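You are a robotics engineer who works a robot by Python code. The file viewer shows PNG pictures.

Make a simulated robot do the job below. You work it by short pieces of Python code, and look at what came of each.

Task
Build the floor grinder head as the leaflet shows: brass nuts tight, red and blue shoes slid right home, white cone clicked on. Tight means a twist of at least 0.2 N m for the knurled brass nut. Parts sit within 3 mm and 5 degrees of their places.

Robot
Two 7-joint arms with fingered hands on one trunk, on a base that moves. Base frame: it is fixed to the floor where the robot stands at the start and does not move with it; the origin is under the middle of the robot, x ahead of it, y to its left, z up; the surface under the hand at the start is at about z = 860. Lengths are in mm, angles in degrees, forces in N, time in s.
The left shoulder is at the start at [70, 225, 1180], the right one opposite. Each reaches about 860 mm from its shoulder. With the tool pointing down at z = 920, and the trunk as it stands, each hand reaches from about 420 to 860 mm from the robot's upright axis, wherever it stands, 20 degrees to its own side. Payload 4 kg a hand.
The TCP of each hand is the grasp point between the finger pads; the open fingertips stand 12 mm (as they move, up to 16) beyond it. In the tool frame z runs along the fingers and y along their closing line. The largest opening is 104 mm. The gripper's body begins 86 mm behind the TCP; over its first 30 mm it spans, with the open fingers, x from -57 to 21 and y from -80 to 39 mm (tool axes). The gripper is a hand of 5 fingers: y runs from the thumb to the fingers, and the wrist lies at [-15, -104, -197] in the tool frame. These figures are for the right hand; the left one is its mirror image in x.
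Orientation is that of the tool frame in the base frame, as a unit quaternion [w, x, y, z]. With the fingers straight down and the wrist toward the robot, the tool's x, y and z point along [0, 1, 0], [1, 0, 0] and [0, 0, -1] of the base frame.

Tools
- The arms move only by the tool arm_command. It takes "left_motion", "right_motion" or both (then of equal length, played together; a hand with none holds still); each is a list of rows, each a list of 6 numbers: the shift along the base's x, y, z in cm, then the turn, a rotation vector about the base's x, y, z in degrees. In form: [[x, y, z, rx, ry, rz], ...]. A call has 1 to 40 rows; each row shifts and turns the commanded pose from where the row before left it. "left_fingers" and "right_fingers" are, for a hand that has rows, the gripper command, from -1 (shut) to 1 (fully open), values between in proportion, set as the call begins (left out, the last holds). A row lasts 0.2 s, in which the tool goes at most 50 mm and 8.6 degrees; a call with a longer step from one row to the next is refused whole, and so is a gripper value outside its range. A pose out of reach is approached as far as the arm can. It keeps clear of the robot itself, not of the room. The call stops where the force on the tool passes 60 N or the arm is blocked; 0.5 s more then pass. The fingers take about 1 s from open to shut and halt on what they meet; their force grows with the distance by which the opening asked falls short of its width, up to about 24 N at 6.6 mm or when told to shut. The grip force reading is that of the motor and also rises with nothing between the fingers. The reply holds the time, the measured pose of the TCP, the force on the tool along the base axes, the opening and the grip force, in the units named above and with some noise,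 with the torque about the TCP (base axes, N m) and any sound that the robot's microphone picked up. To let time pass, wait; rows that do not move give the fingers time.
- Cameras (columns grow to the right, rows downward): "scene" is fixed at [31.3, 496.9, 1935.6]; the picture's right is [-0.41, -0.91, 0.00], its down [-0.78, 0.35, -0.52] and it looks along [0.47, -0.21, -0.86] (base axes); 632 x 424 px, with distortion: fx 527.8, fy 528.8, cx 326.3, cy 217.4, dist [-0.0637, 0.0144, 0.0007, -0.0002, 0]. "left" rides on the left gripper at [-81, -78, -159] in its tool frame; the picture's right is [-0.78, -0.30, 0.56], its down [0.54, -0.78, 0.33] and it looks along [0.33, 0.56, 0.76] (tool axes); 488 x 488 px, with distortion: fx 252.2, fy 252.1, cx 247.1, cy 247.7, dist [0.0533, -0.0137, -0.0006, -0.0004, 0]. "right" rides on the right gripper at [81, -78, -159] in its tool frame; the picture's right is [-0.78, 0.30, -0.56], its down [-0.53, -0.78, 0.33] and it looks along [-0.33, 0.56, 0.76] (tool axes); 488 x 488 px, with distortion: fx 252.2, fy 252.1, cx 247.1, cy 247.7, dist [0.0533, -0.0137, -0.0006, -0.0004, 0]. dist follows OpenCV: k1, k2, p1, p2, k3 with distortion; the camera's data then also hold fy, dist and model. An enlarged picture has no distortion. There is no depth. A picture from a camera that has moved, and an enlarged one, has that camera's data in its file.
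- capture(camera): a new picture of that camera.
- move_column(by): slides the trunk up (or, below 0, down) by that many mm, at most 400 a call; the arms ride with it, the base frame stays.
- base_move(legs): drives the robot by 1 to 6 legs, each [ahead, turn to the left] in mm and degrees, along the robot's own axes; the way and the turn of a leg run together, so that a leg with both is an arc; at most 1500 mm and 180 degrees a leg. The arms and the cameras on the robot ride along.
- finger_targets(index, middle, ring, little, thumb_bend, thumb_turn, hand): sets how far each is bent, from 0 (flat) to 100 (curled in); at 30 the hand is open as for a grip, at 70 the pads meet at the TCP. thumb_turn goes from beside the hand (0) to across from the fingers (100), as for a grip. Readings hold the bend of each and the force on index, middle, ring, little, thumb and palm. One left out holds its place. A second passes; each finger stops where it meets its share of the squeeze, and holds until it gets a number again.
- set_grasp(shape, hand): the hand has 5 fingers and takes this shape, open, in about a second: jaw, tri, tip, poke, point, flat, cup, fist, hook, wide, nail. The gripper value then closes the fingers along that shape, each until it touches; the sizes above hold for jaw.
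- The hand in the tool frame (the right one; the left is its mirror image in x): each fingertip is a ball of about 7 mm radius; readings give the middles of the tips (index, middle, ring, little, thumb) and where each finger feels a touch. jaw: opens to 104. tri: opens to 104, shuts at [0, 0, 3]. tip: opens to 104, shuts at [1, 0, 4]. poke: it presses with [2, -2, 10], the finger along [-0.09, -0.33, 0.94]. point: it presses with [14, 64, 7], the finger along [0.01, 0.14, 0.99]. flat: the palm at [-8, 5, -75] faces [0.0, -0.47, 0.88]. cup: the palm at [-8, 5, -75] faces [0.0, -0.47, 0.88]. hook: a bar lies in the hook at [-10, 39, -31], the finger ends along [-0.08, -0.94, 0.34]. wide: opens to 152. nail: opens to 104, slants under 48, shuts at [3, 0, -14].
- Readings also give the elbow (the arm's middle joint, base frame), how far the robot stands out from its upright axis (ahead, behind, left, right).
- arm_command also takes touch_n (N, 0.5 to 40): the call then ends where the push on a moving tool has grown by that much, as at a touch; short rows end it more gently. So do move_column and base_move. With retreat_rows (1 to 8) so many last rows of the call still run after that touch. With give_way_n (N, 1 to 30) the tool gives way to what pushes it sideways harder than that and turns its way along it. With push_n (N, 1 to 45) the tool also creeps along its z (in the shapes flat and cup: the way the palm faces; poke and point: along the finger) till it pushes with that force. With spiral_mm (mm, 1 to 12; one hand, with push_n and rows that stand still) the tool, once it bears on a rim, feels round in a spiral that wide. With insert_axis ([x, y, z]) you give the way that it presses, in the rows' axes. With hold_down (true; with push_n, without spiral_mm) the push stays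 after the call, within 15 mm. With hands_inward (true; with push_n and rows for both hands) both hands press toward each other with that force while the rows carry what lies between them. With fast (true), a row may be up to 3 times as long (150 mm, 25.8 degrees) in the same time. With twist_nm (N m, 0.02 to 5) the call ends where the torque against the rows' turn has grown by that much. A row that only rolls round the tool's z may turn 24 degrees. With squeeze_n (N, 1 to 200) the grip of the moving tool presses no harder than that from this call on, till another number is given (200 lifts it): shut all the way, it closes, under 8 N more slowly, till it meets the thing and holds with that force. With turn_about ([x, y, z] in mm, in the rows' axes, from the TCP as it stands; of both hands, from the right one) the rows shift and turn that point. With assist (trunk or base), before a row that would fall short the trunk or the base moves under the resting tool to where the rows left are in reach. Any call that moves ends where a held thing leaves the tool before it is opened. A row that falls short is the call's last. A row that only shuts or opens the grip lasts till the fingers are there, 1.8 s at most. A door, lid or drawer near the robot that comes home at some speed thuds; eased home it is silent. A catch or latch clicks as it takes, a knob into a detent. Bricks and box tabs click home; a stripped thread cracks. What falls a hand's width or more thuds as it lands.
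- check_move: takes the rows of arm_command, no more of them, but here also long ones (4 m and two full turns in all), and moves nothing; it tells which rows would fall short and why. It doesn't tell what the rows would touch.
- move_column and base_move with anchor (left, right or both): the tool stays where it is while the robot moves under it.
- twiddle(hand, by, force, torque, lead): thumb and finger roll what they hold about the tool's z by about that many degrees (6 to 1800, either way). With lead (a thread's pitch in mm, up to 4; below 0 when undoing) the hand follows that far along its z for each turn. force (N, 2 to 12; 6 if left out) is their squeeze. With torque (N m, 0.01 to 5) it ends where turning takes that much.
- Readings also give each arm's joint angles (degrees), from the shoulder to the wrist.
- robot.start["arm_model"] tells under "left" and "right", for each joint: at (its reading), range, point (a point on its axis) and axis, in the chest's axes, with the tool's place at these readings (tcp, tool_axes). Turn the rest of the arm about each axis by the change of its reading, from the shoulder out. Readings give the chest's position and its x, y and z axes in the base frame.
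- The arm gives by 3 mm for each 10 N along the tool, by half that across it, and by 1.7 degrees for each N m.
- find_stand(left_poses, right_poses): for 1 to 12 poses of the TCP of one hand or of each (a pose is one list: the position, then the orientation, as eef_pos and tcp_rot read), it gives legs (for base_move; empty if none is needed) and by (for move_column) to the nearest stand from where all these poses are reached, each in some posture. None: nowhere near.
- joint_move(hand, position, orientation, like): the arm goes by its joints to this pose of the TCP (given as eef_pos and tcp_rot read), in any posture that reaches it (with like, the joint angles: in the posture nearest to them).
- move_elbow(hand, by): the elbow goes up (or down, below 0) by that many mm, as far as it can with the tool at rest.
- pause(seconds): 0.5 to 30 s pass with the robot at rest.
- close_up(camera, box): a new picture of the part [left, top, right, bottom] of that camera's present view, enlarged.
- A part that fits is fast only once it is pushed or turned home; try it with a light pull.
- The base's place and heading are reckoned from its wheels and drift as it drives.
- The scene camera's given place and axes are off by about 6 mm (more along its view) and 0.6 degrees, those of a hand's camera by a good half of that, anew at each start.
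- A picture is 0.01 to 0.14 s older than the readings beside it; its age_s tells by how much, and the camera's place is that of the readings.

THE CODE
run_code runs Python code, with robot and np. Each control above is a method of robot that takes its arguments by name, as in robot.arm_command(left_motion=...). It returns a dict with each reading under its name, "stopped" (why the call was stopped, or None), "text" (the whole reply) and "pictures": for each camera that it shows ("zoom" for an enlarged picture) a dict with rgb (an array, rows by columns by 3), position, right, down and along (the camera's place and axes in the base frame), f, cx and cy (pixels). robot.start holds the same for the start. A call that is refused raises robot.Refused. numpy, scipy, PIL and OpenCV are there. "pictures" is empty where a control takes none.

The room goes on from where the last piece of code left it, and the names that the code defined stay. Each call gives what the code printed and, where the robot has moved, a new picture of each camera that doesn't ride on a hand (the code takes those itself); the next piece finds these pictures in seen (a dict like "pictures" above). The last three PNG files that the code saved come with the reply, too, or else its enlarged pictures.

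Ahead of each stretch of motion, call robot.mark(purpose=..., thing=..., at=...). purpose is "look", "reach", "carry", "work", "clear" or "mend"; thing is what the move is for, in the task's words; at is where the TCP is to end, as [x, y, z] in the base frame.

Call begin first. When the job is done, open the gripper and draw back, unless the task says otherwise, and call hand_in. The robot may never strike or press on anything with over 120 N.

Request:
begin()

```text
The code runs in /workdir/runs/start0.
t: 0.0
left_eef_pos: [410.7, 451.2, 1168.0]
left_tcp_rot: [0.0, 0.707, 0.707, 0.0]
left_force: [-0.2, -0.5, -0.2]
left_torque: [0.02, 0.01, 0.06]
left_gripper_width: 103.6
left_finger_force: 0.2
left_shape: jaw
left_bend: [30.0, 30.0, 30.0, 30.0, 30.0, 97.0]
left_finger forces: [0.0, 0.0, 0.0, 0.1, 0.0, 0.0]
left_fingertips: [[-5.7, 57.8, 3.2], [10.8, 58.8, 4.3], [27.9, 59.9, -0.9], [43.1, 56.4, -19.0], [0.3, -58.4, 2.7]]
left_joint angles: [4.1, 84.8, 37.0, 113.4, 87.6, -95.4, 20.3]
left_elbow: [88.5, 552.8, 1165.8]
right_eef_pos: [513.3, -55.6, 1195.4]
right_tcp_rot: [-0.001, 0.707, 0.707, -0.002]
right_force: [0.6, 0.9, 0.8]
right_torque: [0.0, -0.01, -0.02]
right_gripper_width: 103.6
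right_finger_force: 0.1
right_shape: jaw
right_bend: [30.0, 30.0, 30.0, 30.0, 30.0, 97.0]
right_finger forces: [0.1, 0.0, 0.0, 0.0, 0.0, 0.0]
right_fingertips: [[6.5, 57.6, 2.4], [-10.6, 59.4, 3.6], [-28.9, 58.9, 0.1], [-42.9, 56.6, -20.1], [0.0, -59.5, 2.3]]
right_joint angles: [106.9, 26.4, -71.2, 103.6, -105.6, 103.1, -107.6]
right_elbow: [357.8, -354.7, 1273.6]
trunk travel left (down, up): [-675.0, 265.0]
robot x, y, heading: [-1.5, 0.1, 0.1]
stands out: [589.0, 270.0, 620.0, 424.0]
chest position: [0.5, -0.5, 1179.6]
chest axes: [[1.0, 0.0, -0.0002], [0.0, 1.0, -0.0002], [0.0002, 0.0002, 1.0]]
at 0 s; pictures: scene
```

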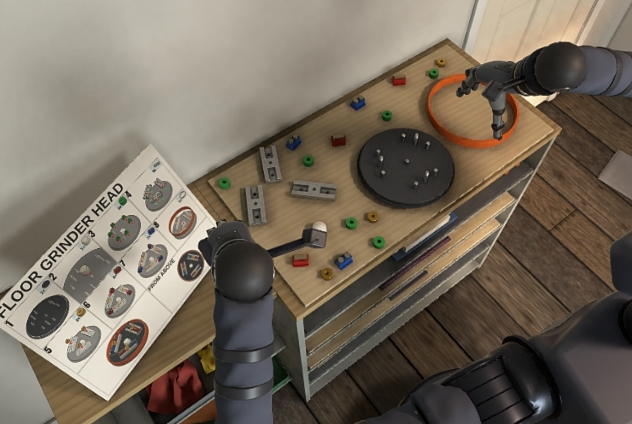

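```python
from PIL import Image
import os
print(robot.start.keys())
print(robot.start['arm_model'])
def sv(p,name):
    Image.fromarray(p['rgb']).save(name)
r=robot.close_up(camera='scene',box=[0,140,220,400]); z=r['pictures']['zoom']; print({k:v for k,v in z.items() if k!='rgb'}, z['rgb'].shape); sv(z,'a.png')
r=robot.close_up(camera='scene',box=[200,110,400,300]); z=r['pictures']['zoom']; sv(z,'b.png')
r=robot.close_up(camera='scene',box=[330,30,560,220]); z=r['pictures']['zoom']; sv(z,'c.png')
```

```text
dict_keys(['stopped', 'text', 't', 'left_eef_pos', 'left_tcp_rot', 'left_force', 'left_torque', 'left_gripper_width', 'left_finger_force', 'left_shape', 'left_bend', 'left_finger forces', 'left_fingertips', 'left_joint angles', 'left_elbow', 'right_eef_pos', 'right_tcp_rot', 'right_force', 'right_torque', 'right_gripper_width', 'right_finger_force', 'right_shape', 'right_bend', 'right_finger forces', 'right_fingertips', 'right_joint angles', 'right_elbow', 'trunk travel left (down, up)', 'robot x, y, heading', 'stands out', 'chest position', 'chest axes', 'pictures', 'arm_model'])
{'left': {'at': [4.06, 84.8, 37.02, 113.45, 87.58, -95.37, 20.33], 'range': [[-66.0, 170.0], [-23.0, 147.0], [-147.0, 147.0], [2.0, 144.0], [-164.0, 164.0], [-115.0, 115.0], [-172.0, 172.0]], 'point': [[69.8, 154.8, 0.1], [69.8, 224.8, 0.1], [70.4, 323.4, -8.8], [87.0, 554.5, -16.6], [161.5, 538.9, 50.1], [306.7, 465.9, 184.3], [339.8, 465.9, 140.4]], 'axis': [[0.0, -1.0, -0.0002], [0.9975, 0.0, 0.0709], [-0.0064, -0.9959, 0.0902], [0.657, -0.0722, -0.7505], [-0.6891, 0.3463, -0.6366], [-0.2778, -0.9375, -0.2094], [-0.6019, 0.0, 0.7986]], 'slides': [False, False, False, False, False, False, False], 'tcp': [411.2, 450.9, -12.9], 'tool_axes': [[0.0004, 1.0, 0.0003], [1.0, -0.0004, 0.0001], [0.0001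, 0.0003, -1.0]]}, 'right': {'at': [106.86, 26.4, -71.18, 103.58, -105.58, 103.06, -107.56], 'range': [[-66.0, 170.0], [-23.0, 147.0], [-147.0, 147.0], [2.0, 144.0], [-164.0, 164.0], [-115.0, 115.0], [-172.0, 172.0]], 'point': [[69.8, -155.2, 0.1], [69.8, -225.2, 0.0], [154.7, -269.2, 25.8], [358.9, -355.0, 94.4], [386.8, -267.6, 137.0], [407.8, -71.8, 212.4], [440.8, -71.8, 168.5]], 'axis': [[0.0, -1.0, -0.0002], [0.2902, 0.0002, -0.957], [0.8572, -0.4447, 0.2598], [-0.4119, -0.289, 0.8642], [0.0993, 0.9285, 0.3579], [-0.7619, 0.3023, -0.5729], [0.6011, 0.0003, -0.7992]], 'slides': [False, False, False, False, False, False, False], 'tcp': [512.0, -56.7, 15.1], 'tool_axes': [[0.0003, 1.0, 0.0006], [1.0, -0.0003, -0.0009], [-0.0009, 0.0006, -1.0]]}}
{'position': array([  31.3,  496.9, 1935.6]), 'right': array([-0.4126, -0.9109,  0.    ]), 'down': array([-0.7792,  0.3529, -0.518 ]), 'along': array([ 0.4718, -0.2137, -0.8554]), 'f': 833.5, 'cx': 535.7, 'cy': 125.2, 'age_s': 0.115} (421, 632, 3)
at 0 s; pictures: a.png, b.png, c.png
```

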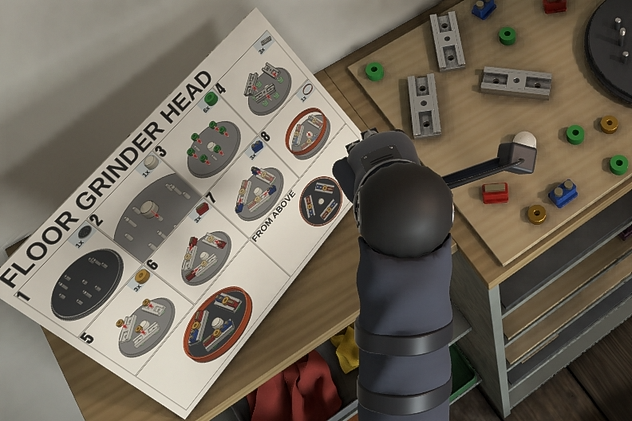

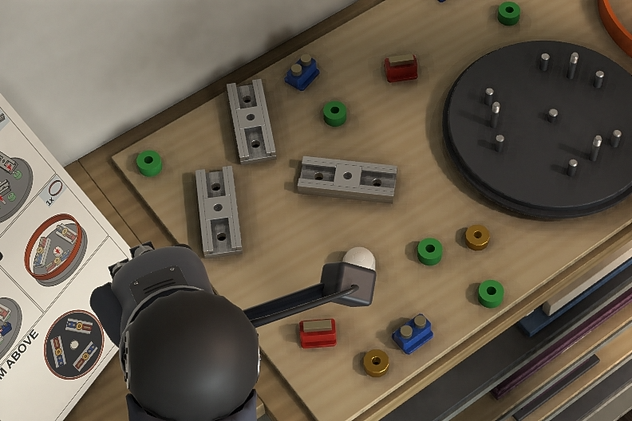

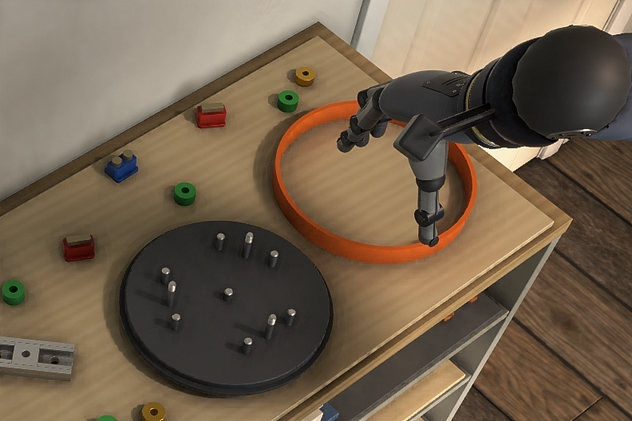

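```python
import cv2
def unit(v):
    v=np.array(v,float); return v/np.linalg.norm(v)
def ray(p,u,v):
    # undistorted pictures
    d=np.array(p['right'])*(u-p['cx'])/p['f']+np.array(p['down'])*(v-p['cy'])/p.get('fy',p['f'])+np.array(p['along'])
    if 'dist' in p and p['dist'] is not None:
        K=np.array([[p['f'],0,p['cx']],[0,p.get('fy',p['f']),p['cy']],[0,0,1]],float)
        n=cv2.undistortPoints(np.array([[[u,v]]],float),K,np.array(p['dist'],float))[0,0]
        d=np.array(p['right'])*n[0]+np.array(p['down'])*n[1]+np.array(p['along'])
    return unit(d)
def onz(p,u,v,z):
    d=ray(p,u,v); o=np.array(p['position'],float); return o+d*(z-o[2])/d[2]
def proj(p,X):
    X=np.atleast_2d(np.array(X,float))-np.array(p['position'],float)
    x=X@np.array(p['right']);y=X@np.array(p['down']);z=X@np.array(p['along'])
    x=x/z;y=y/z
    if 'dist' in p and p['dist'] is not None:
        k1,k2,p1,p2,k3=p['dist']; r2=x*x+y*y; c=1+k1*r2+k2*r2**2+k3*r2**3
        x,y=x*c+2*p1*x*y+p2*(r2+2*x*x), y*c+p1*(r2+2*y*y)+2*p2*x*y
    return np.stack([x*p['f']+p['cx'],y*p.get('fy',p['f'])+p['cy']],-1)
def zoom(cam,box):
    return robot.close_up(camera=cam,box=[int(b) for b in box])['pictures']['zoom']
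def zc(cam,u,v,w):
    h=w*2/3 if cam=='scene' else w
    return zoom(cam,[u-w/2,v-h/2,u+w/2,v+h/2])
S0=robot.start['pictures']['scene']
print({k:v for k,v in S0.items() if k!='rgb'})
def rot(im,ang,sc=1.5):
    h,w=im.shape[:2]; M=cv2.getRotationMatrix2D((w/2,h/2),ang,sc); M[0,2]+=500-w/2; M[1,2]+=450-h/2
    return cv2.warpAffine(im,M,(1000,900),flags=cv2.INTER_CUBIC)
for n,(u,v) in zip('abc',[(62,300),(120,240),(160,205)]):
    z=zc('scene',u,v,120)
    Image.fromarray(rot(z['rgb'],-45)).save(n+'.png')
```

```text
{'position': array([  31.3,  496.9, 1935.6]), 'right': array([-0.4126, -0.9109,  0.    ]), 'down': array([-0.7792,  0.3529, -0.518 ]), 'along': array([ 0.4718, -0.2137, -0.8554]), 'f': 527.8, 'cx': 326.3, 'cy': 217.4, 'fy': 528.8, 'dist': array([-0.0637,  0.0144,  0.0007, -0.0002,  0.    ]), 'model': 'radial', 'age_s': 0.115}
at 0 s; pictures: a.png, b.png, c.png
```

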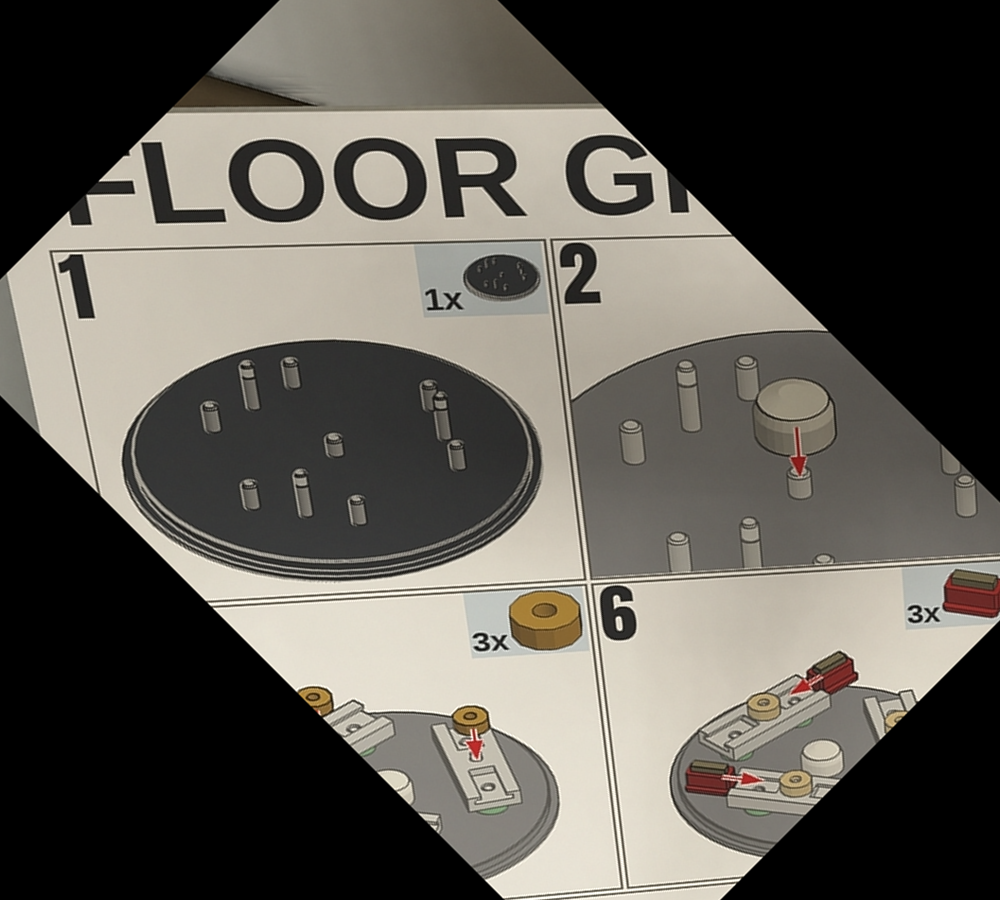

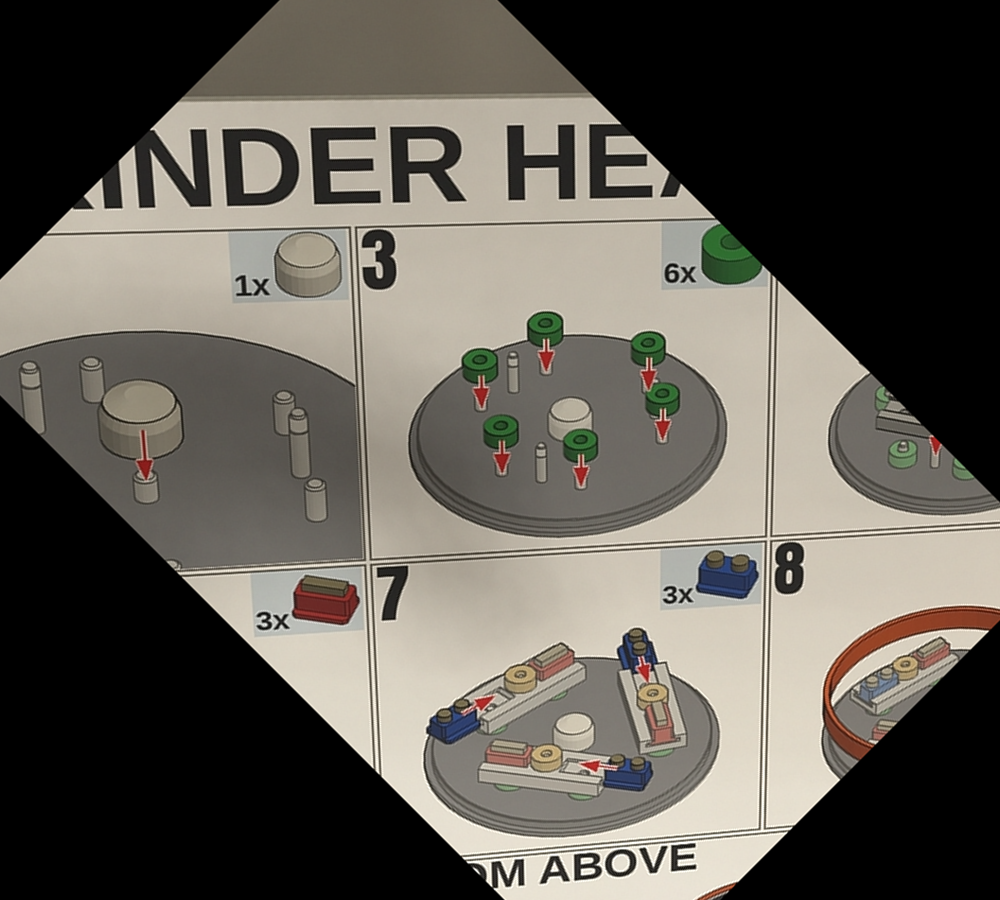

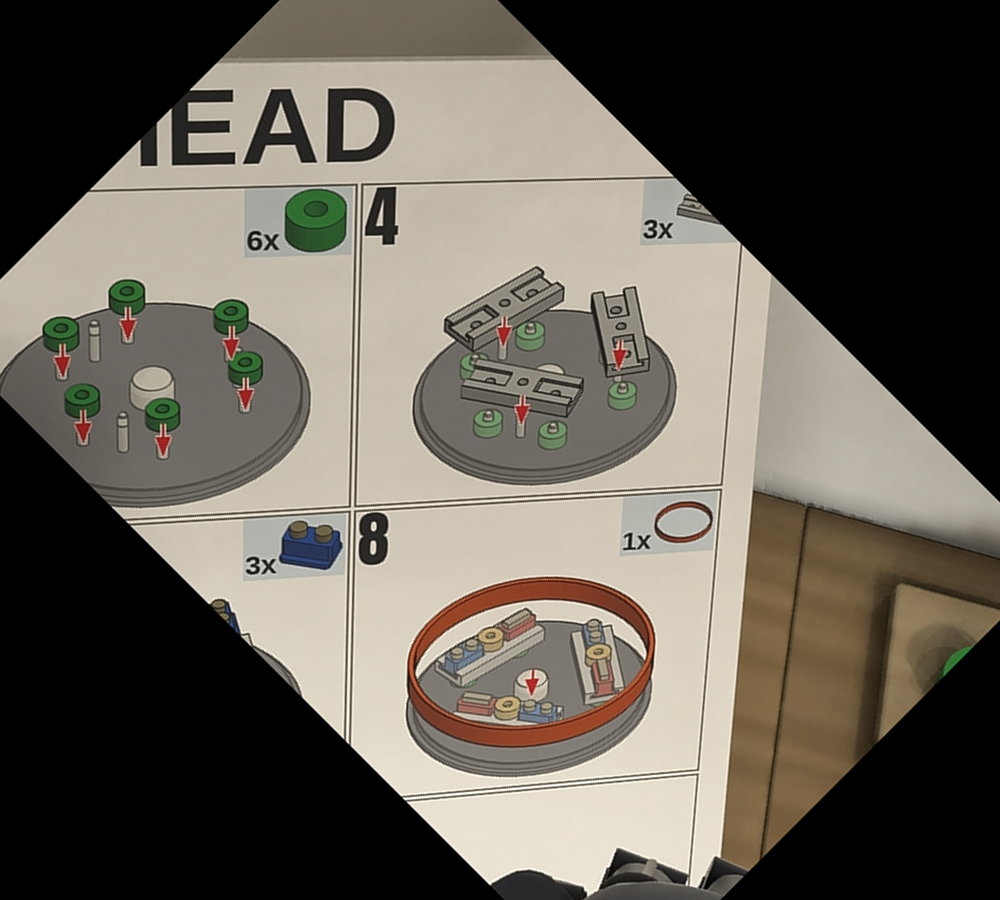

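```python
for n,(u,v) in zip('abc',[(100,320),(130,340),(178,262)]):
    z=zc('scene',u,v,110)
    Image.fromarray(rot(z['rgb'],-45,1.7)).save(n+'.png')
```

```text
at 0 s; pictures: a.png, b.png, c.png
```

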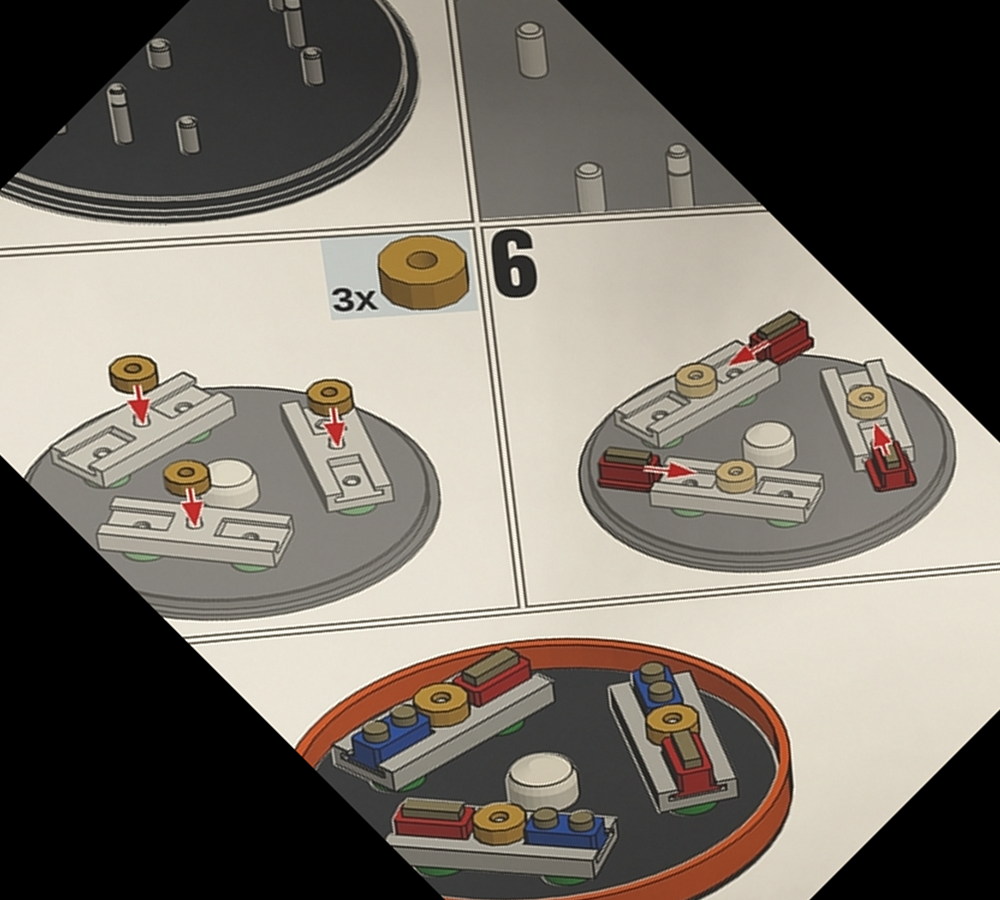

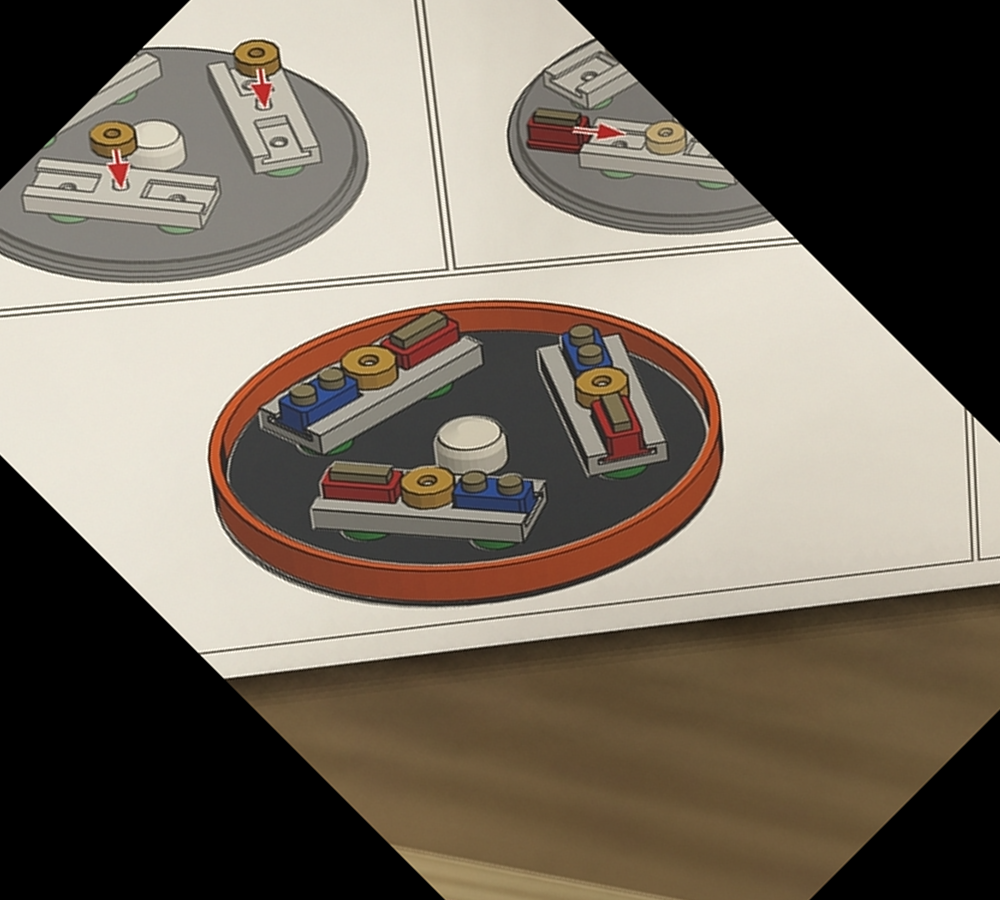

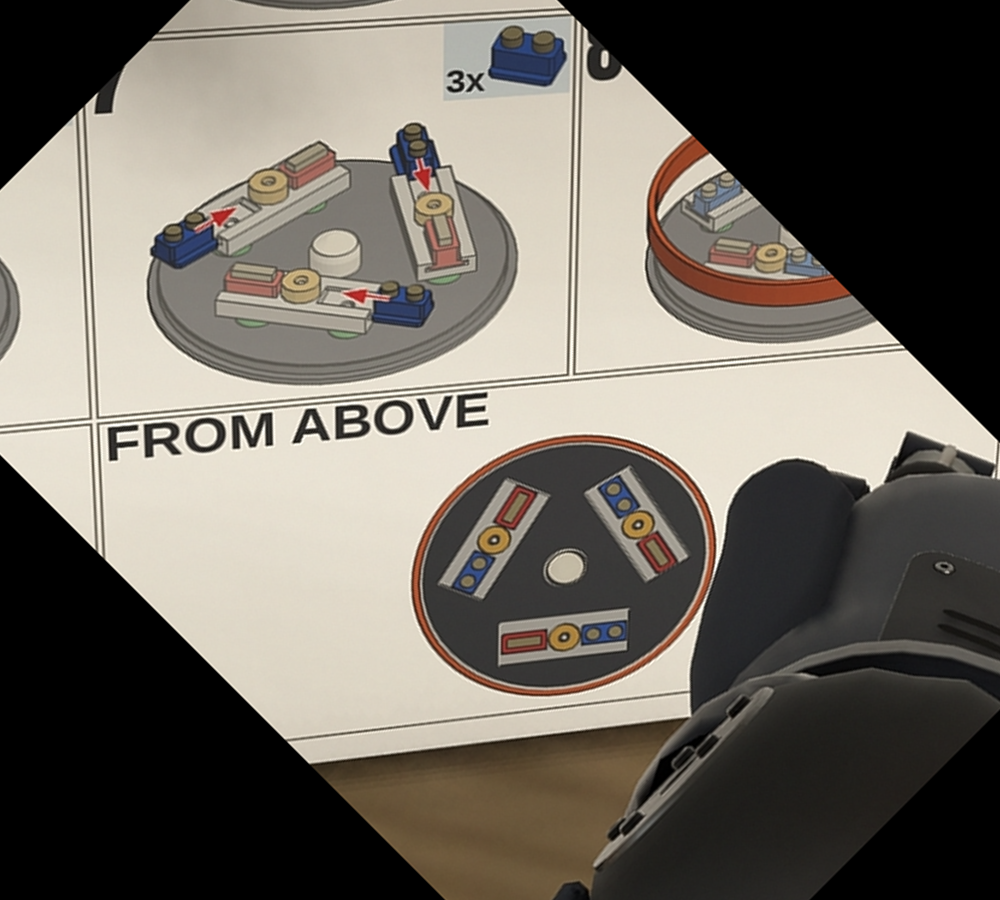

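```python
L0=robot.capture(camera='left')['pictures']['left']; R0=robot.capture(camera='right')['pictures']['right']
def up(p,name,s=2):
    im=Image.fromarray(p['rgb']); im.resize((im.width*s,im.height*s),Image.BICUBIC).save(name)
up(L0,'a.png');up(R0,'b.png');up(S0,'c.png')
print({k:v for k,v in L0.items() if k!='rgb'});print({k:v for k,v in R0.items() if k!='rgb'})
```

```text
{'position': array([ 332.1,  369.8, 1325.2]), 'right': array([-0.2964, -0.7757, -0.557 ]), 'down': array([-0.7772,  0.5349, -0.3314]), 'along': array([ 0.5551,  0.3347, -0.7614]), 'f': 252.2, 'cx': 247.1, 'cy': 247.7, 'fy': 252.1, 'dist': array([ 0.0533, -0.0137, -0.0006, -0.0004,  0.    ]), 'model': 'radial', 'age_s': 0.129}
{'position': array([ 434.2,   24.6, 1353.1]), 'right': array([ 0.297 , -0.7762,  0.5562]), 'down': array([-0.7778, -0.5346, -0.3306]), 'along': array([ 0.5539, -0.3344, -0.7624]), 'f': 252.2, 'cx': 247.1, 'cy': 247.7, 'fy': 252.1, 'dist': array([ 0.0533, -0.0137, -0.0006, -0.0004,  0.    ]), 'model': 'radial', 'age_s': 0.106}
at 0 s; pictures: a.png, b.png, c.png
```

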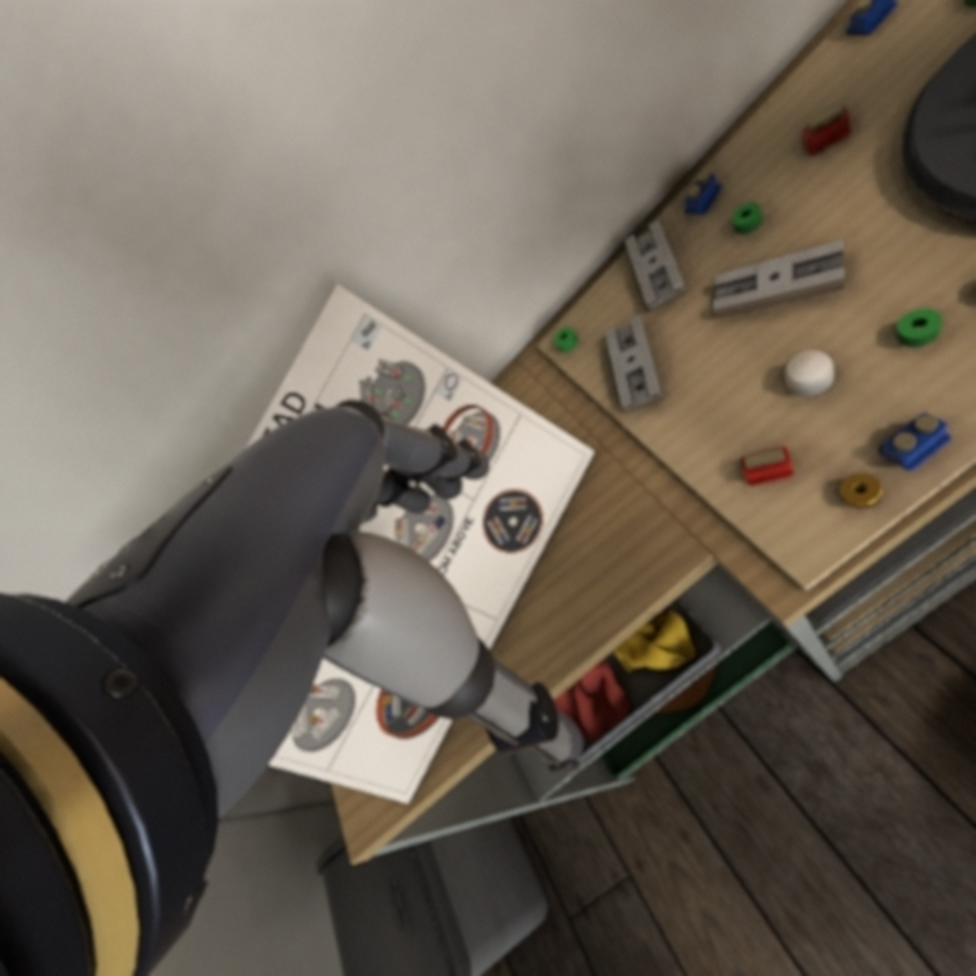

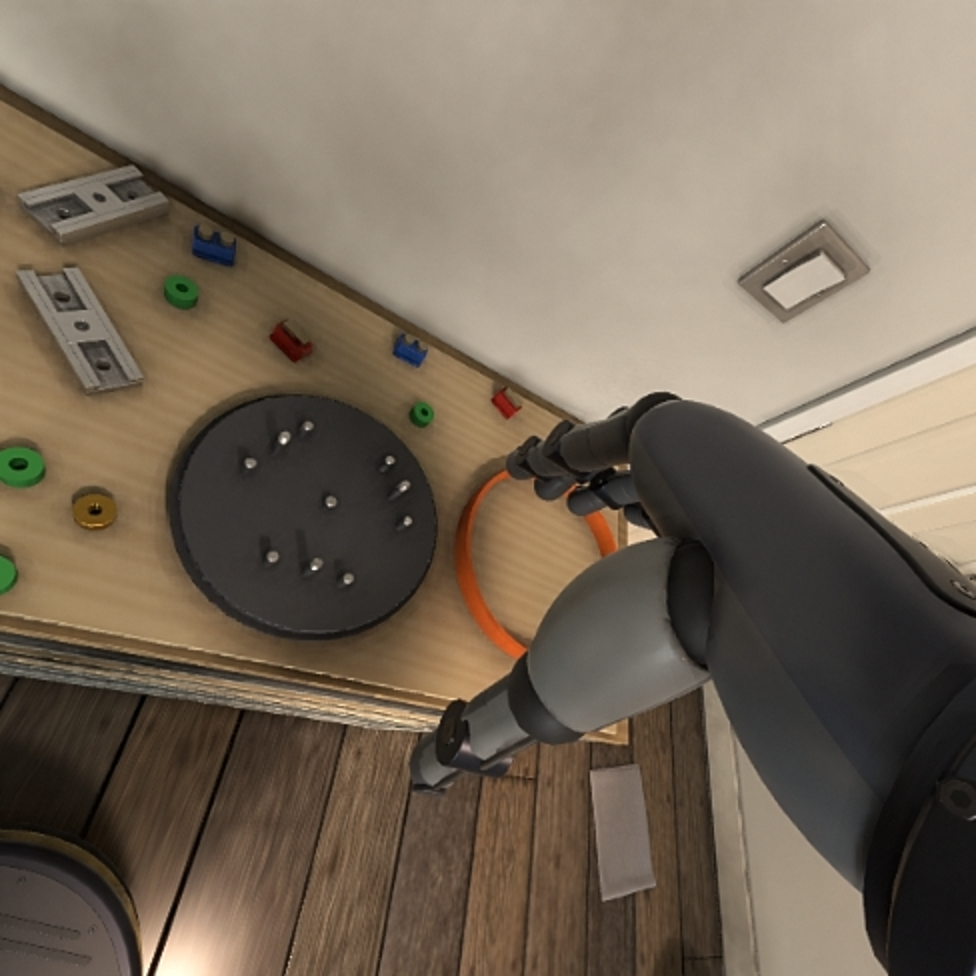

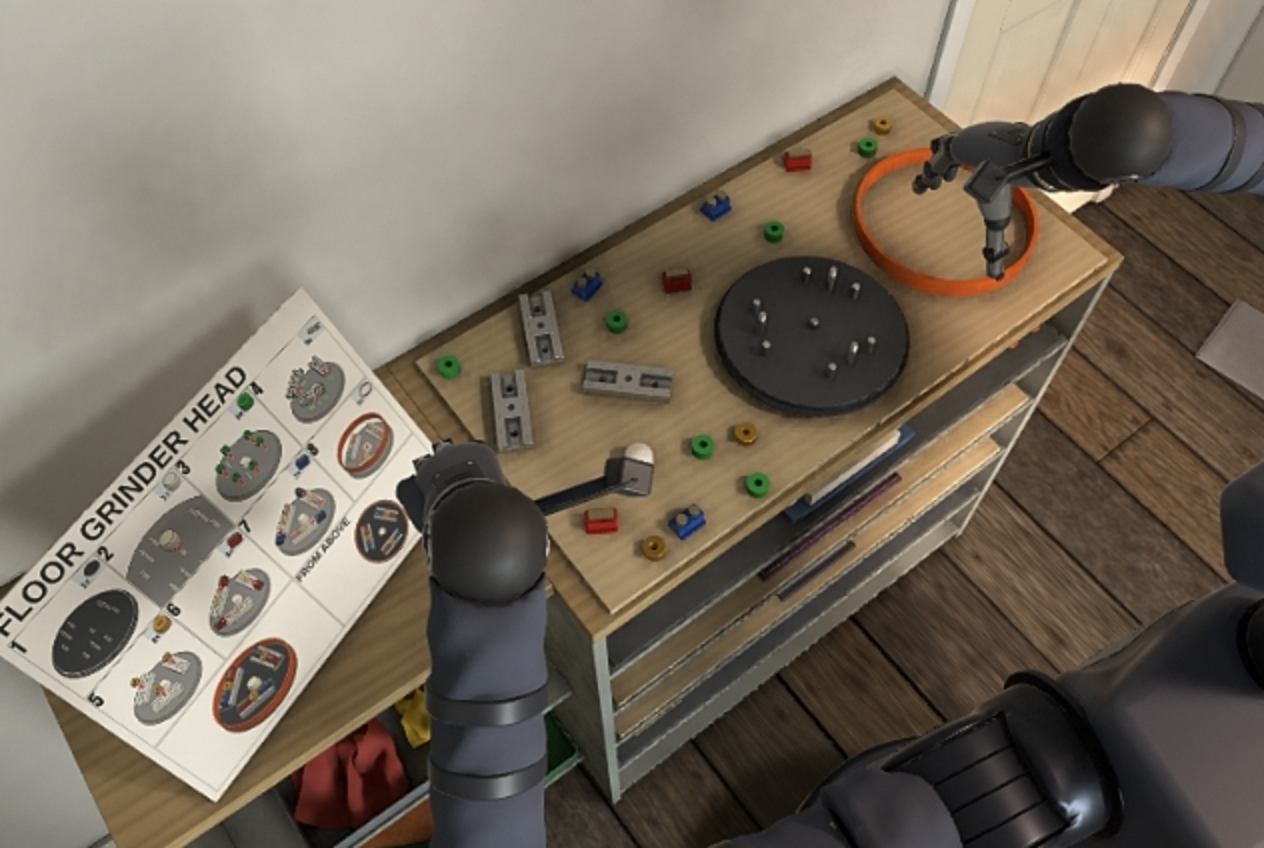

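```python
pts={'g1':(224,183),'g2':(308,160),'g3':(351,223),'g4':(378,242),'g5':(387,115),'g6':(434,73),'n1':(326,273),'n2':(372,216),'n3':(441,62),'r1':(300,260),'r2':(338,140),'r3':(398,80),'b1':(343,260),'b2':(293,142),'b3':(358,103),'c1':(255,204),'c2':(270,163),'c3':(314,190),'cone':(319,229),'disc':(406,161),'cornerFL':(305,306),'cornerFR':(556,130),'cornerBR':(447,46),'cornerBL':(208,179)}
for k,(u,v) in pts.items(): print(k,onz(S0,u,v,872).round(0))
ZS={}
ZS['disc']=zc('scene',406,166,120); up(ZS['disc'],'a.png')
ZS['car']=zc('scene',290,185,120); up(ZS['car'],'b.png')
ZS['front']=zc('scene',338,245,120); up(ZS['front'],'c.png')
```

```text
g1 [812. 420. 872.]
g2 [791. 204. 872.]
g3 [580. 185. 872.]
g4 [509. 150. 872.]
g5 [843. -49. 872.]
g6 [ 929. -247.  872.]
n1 [487. 291. 872.]
n2 [577. 131. 872.]
n3 [ 960. -288.  872.]
r1 [541. 331. 872.]
r2 [818. 107. 872.]
r3 [ 946. -139.  872.]
b1 [501. 243. 872.]
b2 [860. 216. 872.]
b3 [913.   3. 872.]
c1 [723. 371. 872.]
c2 [822. 294. 872.]
c3 [701. 226. 872.]
cone [596. 260. 872.]
disc [686. -21. 872.]
cornerFL [435. 364. 872.]
cornerFR [ 613. -437.  872.]
cornerBR [1011. -341.  872.]
cornerBL [840. 452. 872.]
at 0 s; pictures: a.png, b.png, c.png
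```

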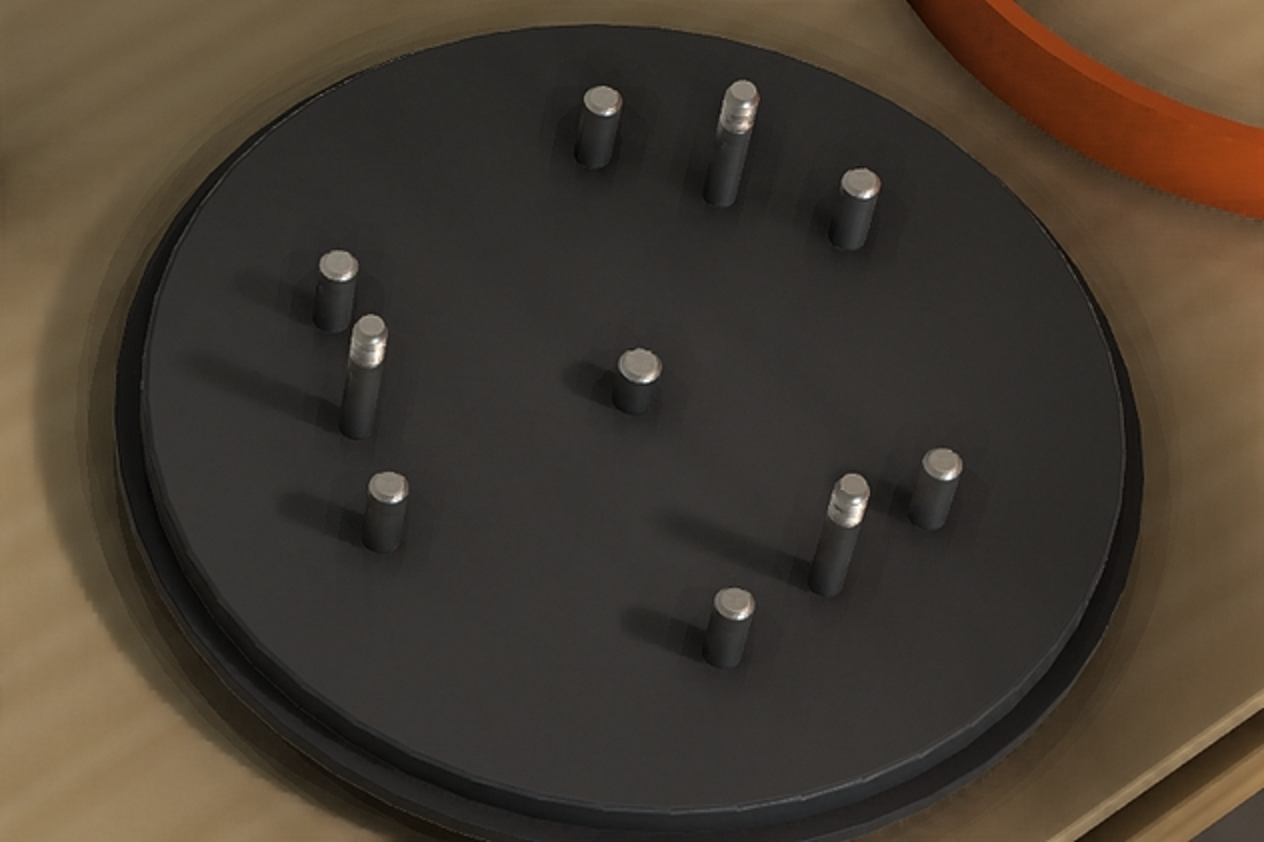

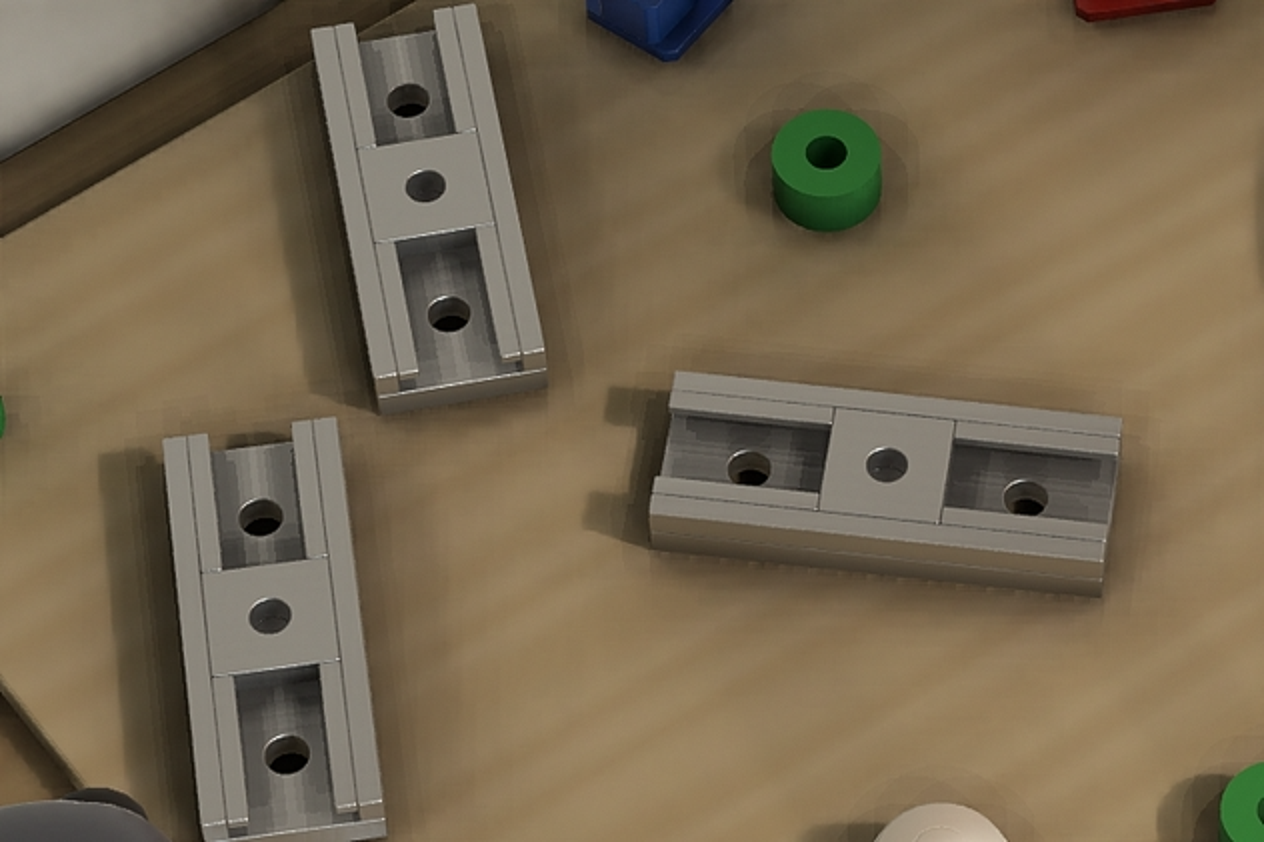

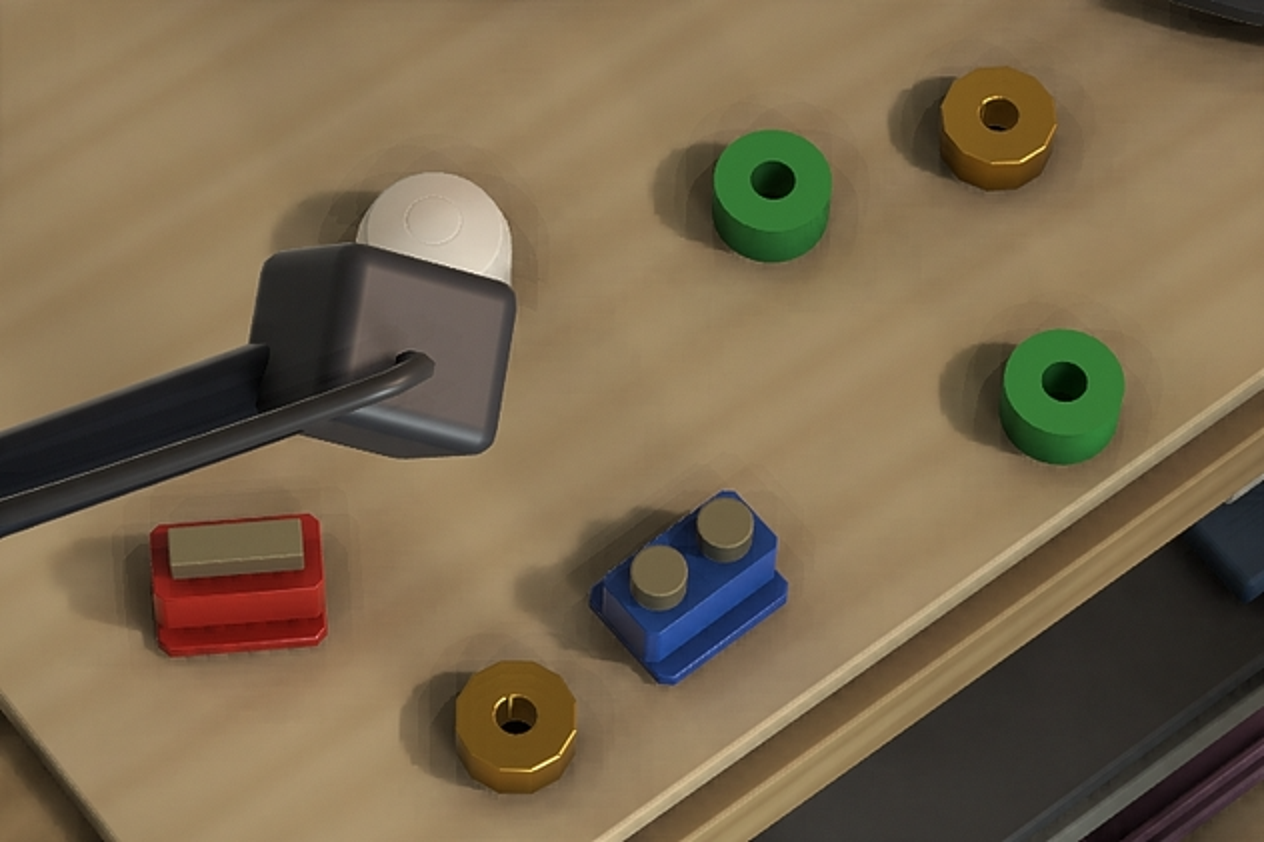

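```python
ZS['back1']=zc('scene',325,130,120); up(ZS['back1'],'a.png')
ZS['back2']=zc('scene',410,88,120); up(ZS['back2'],'b.png')
ZS['ring']=zc('scene',475,110,130); up(ZS['ring'],'c.png')
ZS['g1']=zc('scene',235,180,106)
```

```text
at 0 s; pictures: a.png, b.png, c.png
```

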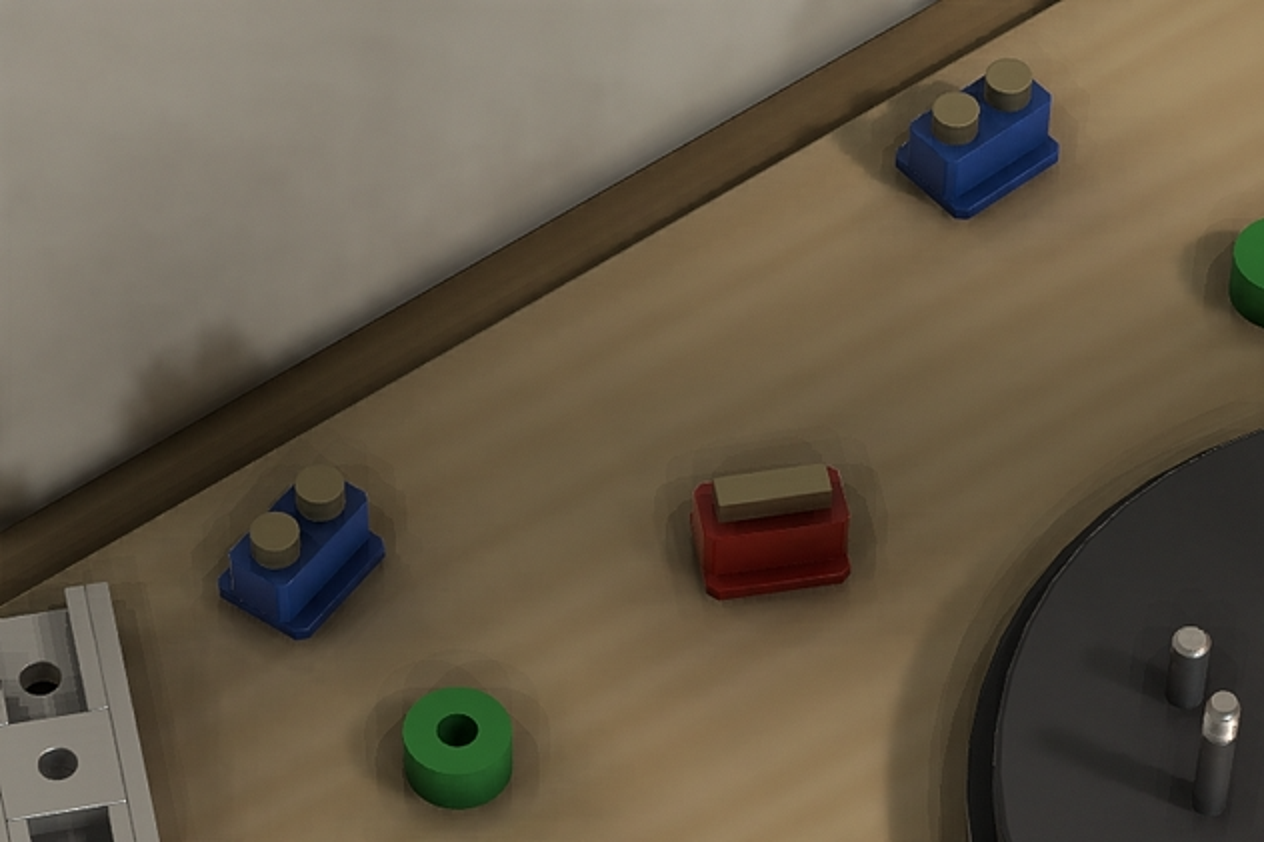

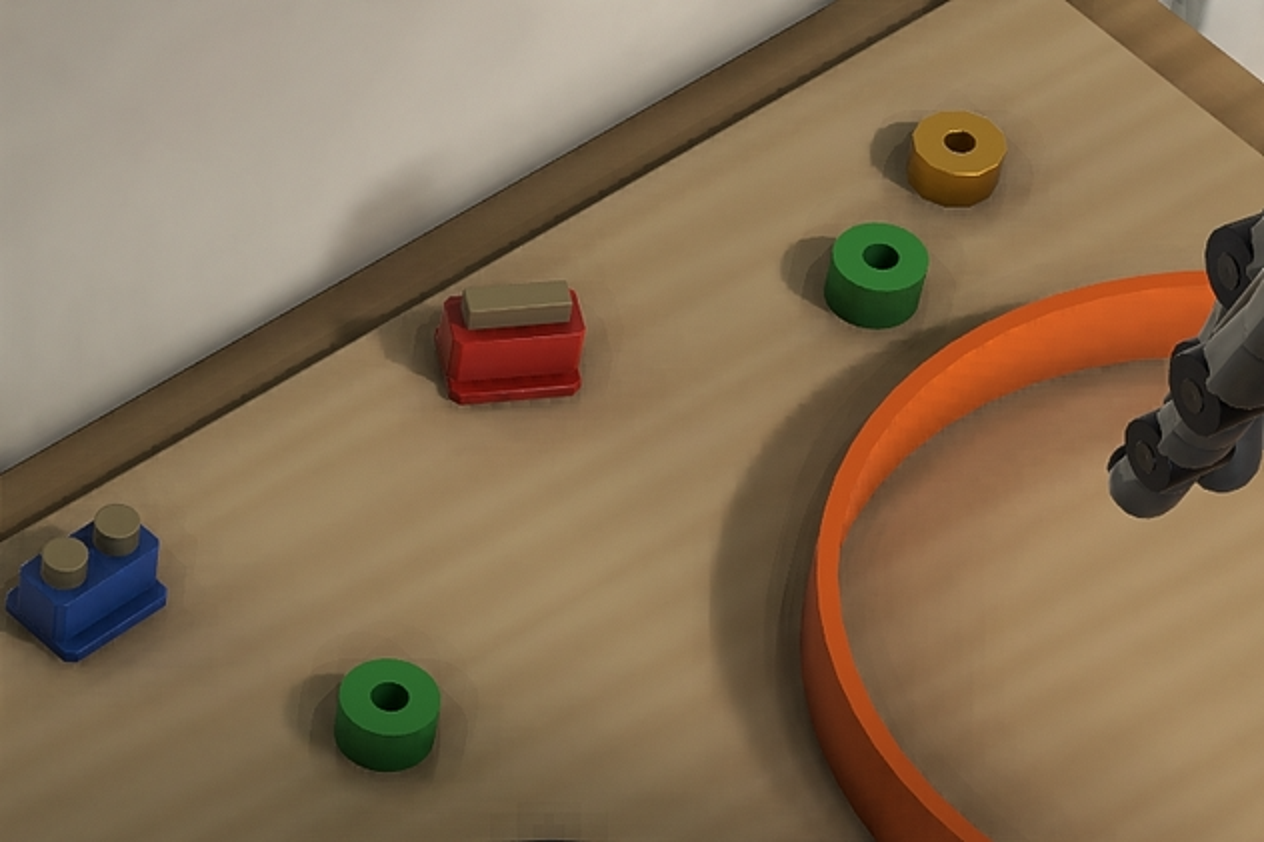

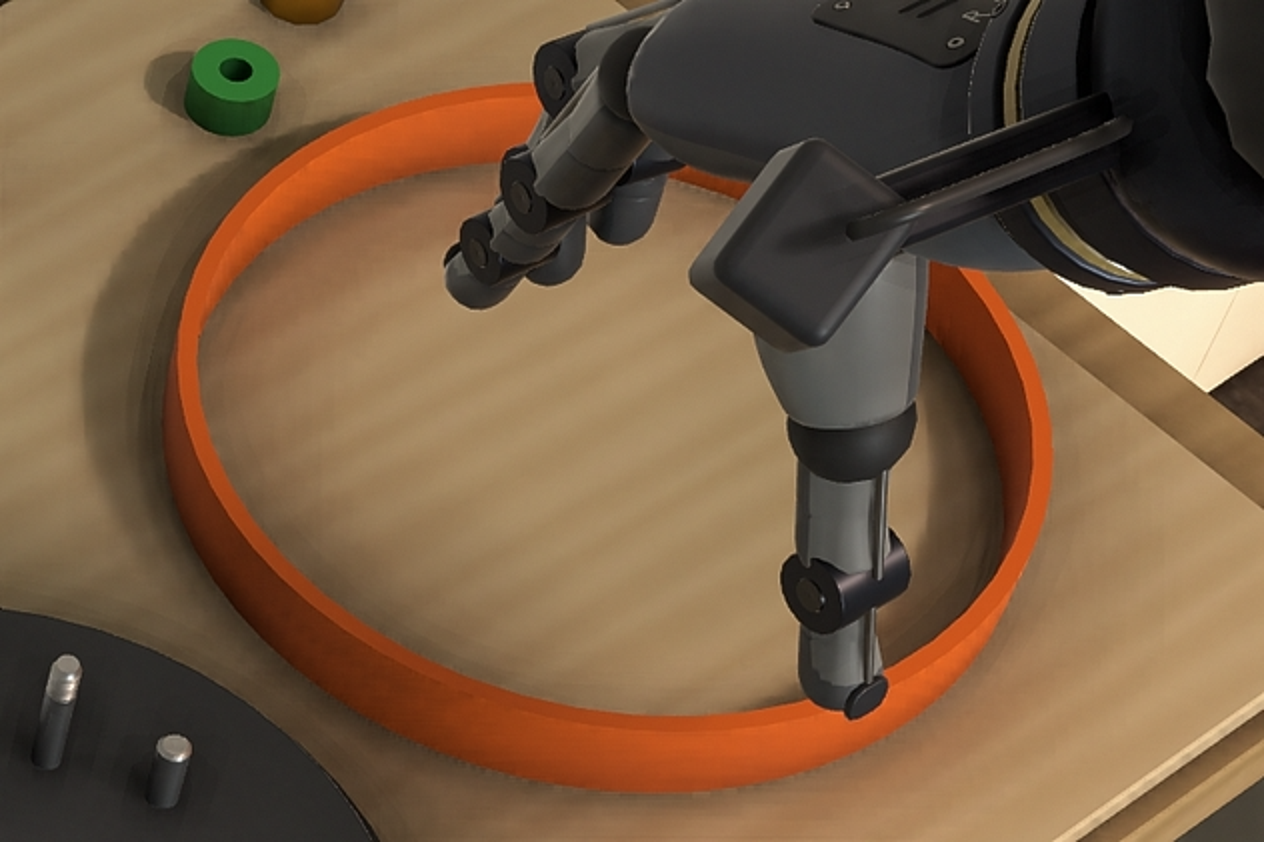

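```python
ZR={};ZL={}
ZR['disc']=zc('right',152,255,150); up(ZR['disc'],'a.png')
ZR['car']=zc('right',70,140,140); up(ZR['car'],'b.png')
ZL['front']=zc('left',420,195,136); up(ZL['front'],'c.png')
for z in (ZR['disc'],ZL['front']): print({k:v for k,v in z.items() if k!='rgb'},z['rgb'].shape)
```

```text
{'position': array([ 434.2,   24.6, 1353.1]), 'right': array([ 0.297 , -0.7762,  0.5562]), 'down': array([-0.7778, -0.5346, -0.3306]), 'along': array([ 0.5539, -0.3344, -0.7624]), 'f': 824.5, 'cx': 548.8, 'cy': 220.2, 'age_s': 0.106} (488, 488, 3)
{'position': array([ 332.1,  369.8, 1325.2]), 'right': array([-0.2964, -0.7757, -0.557 ]), 'down': array([-0.7772,  0.5349, -0.3314]), 'along': array([ 0.5551,  0.3347, -0.7614]), 'f': 920.7, 'cx': -369.2, 'cy': 432.4, 'age_s': 0.129} (488, 488, 3)
at 0 s; pictures: a.png, b.png, c.png
```

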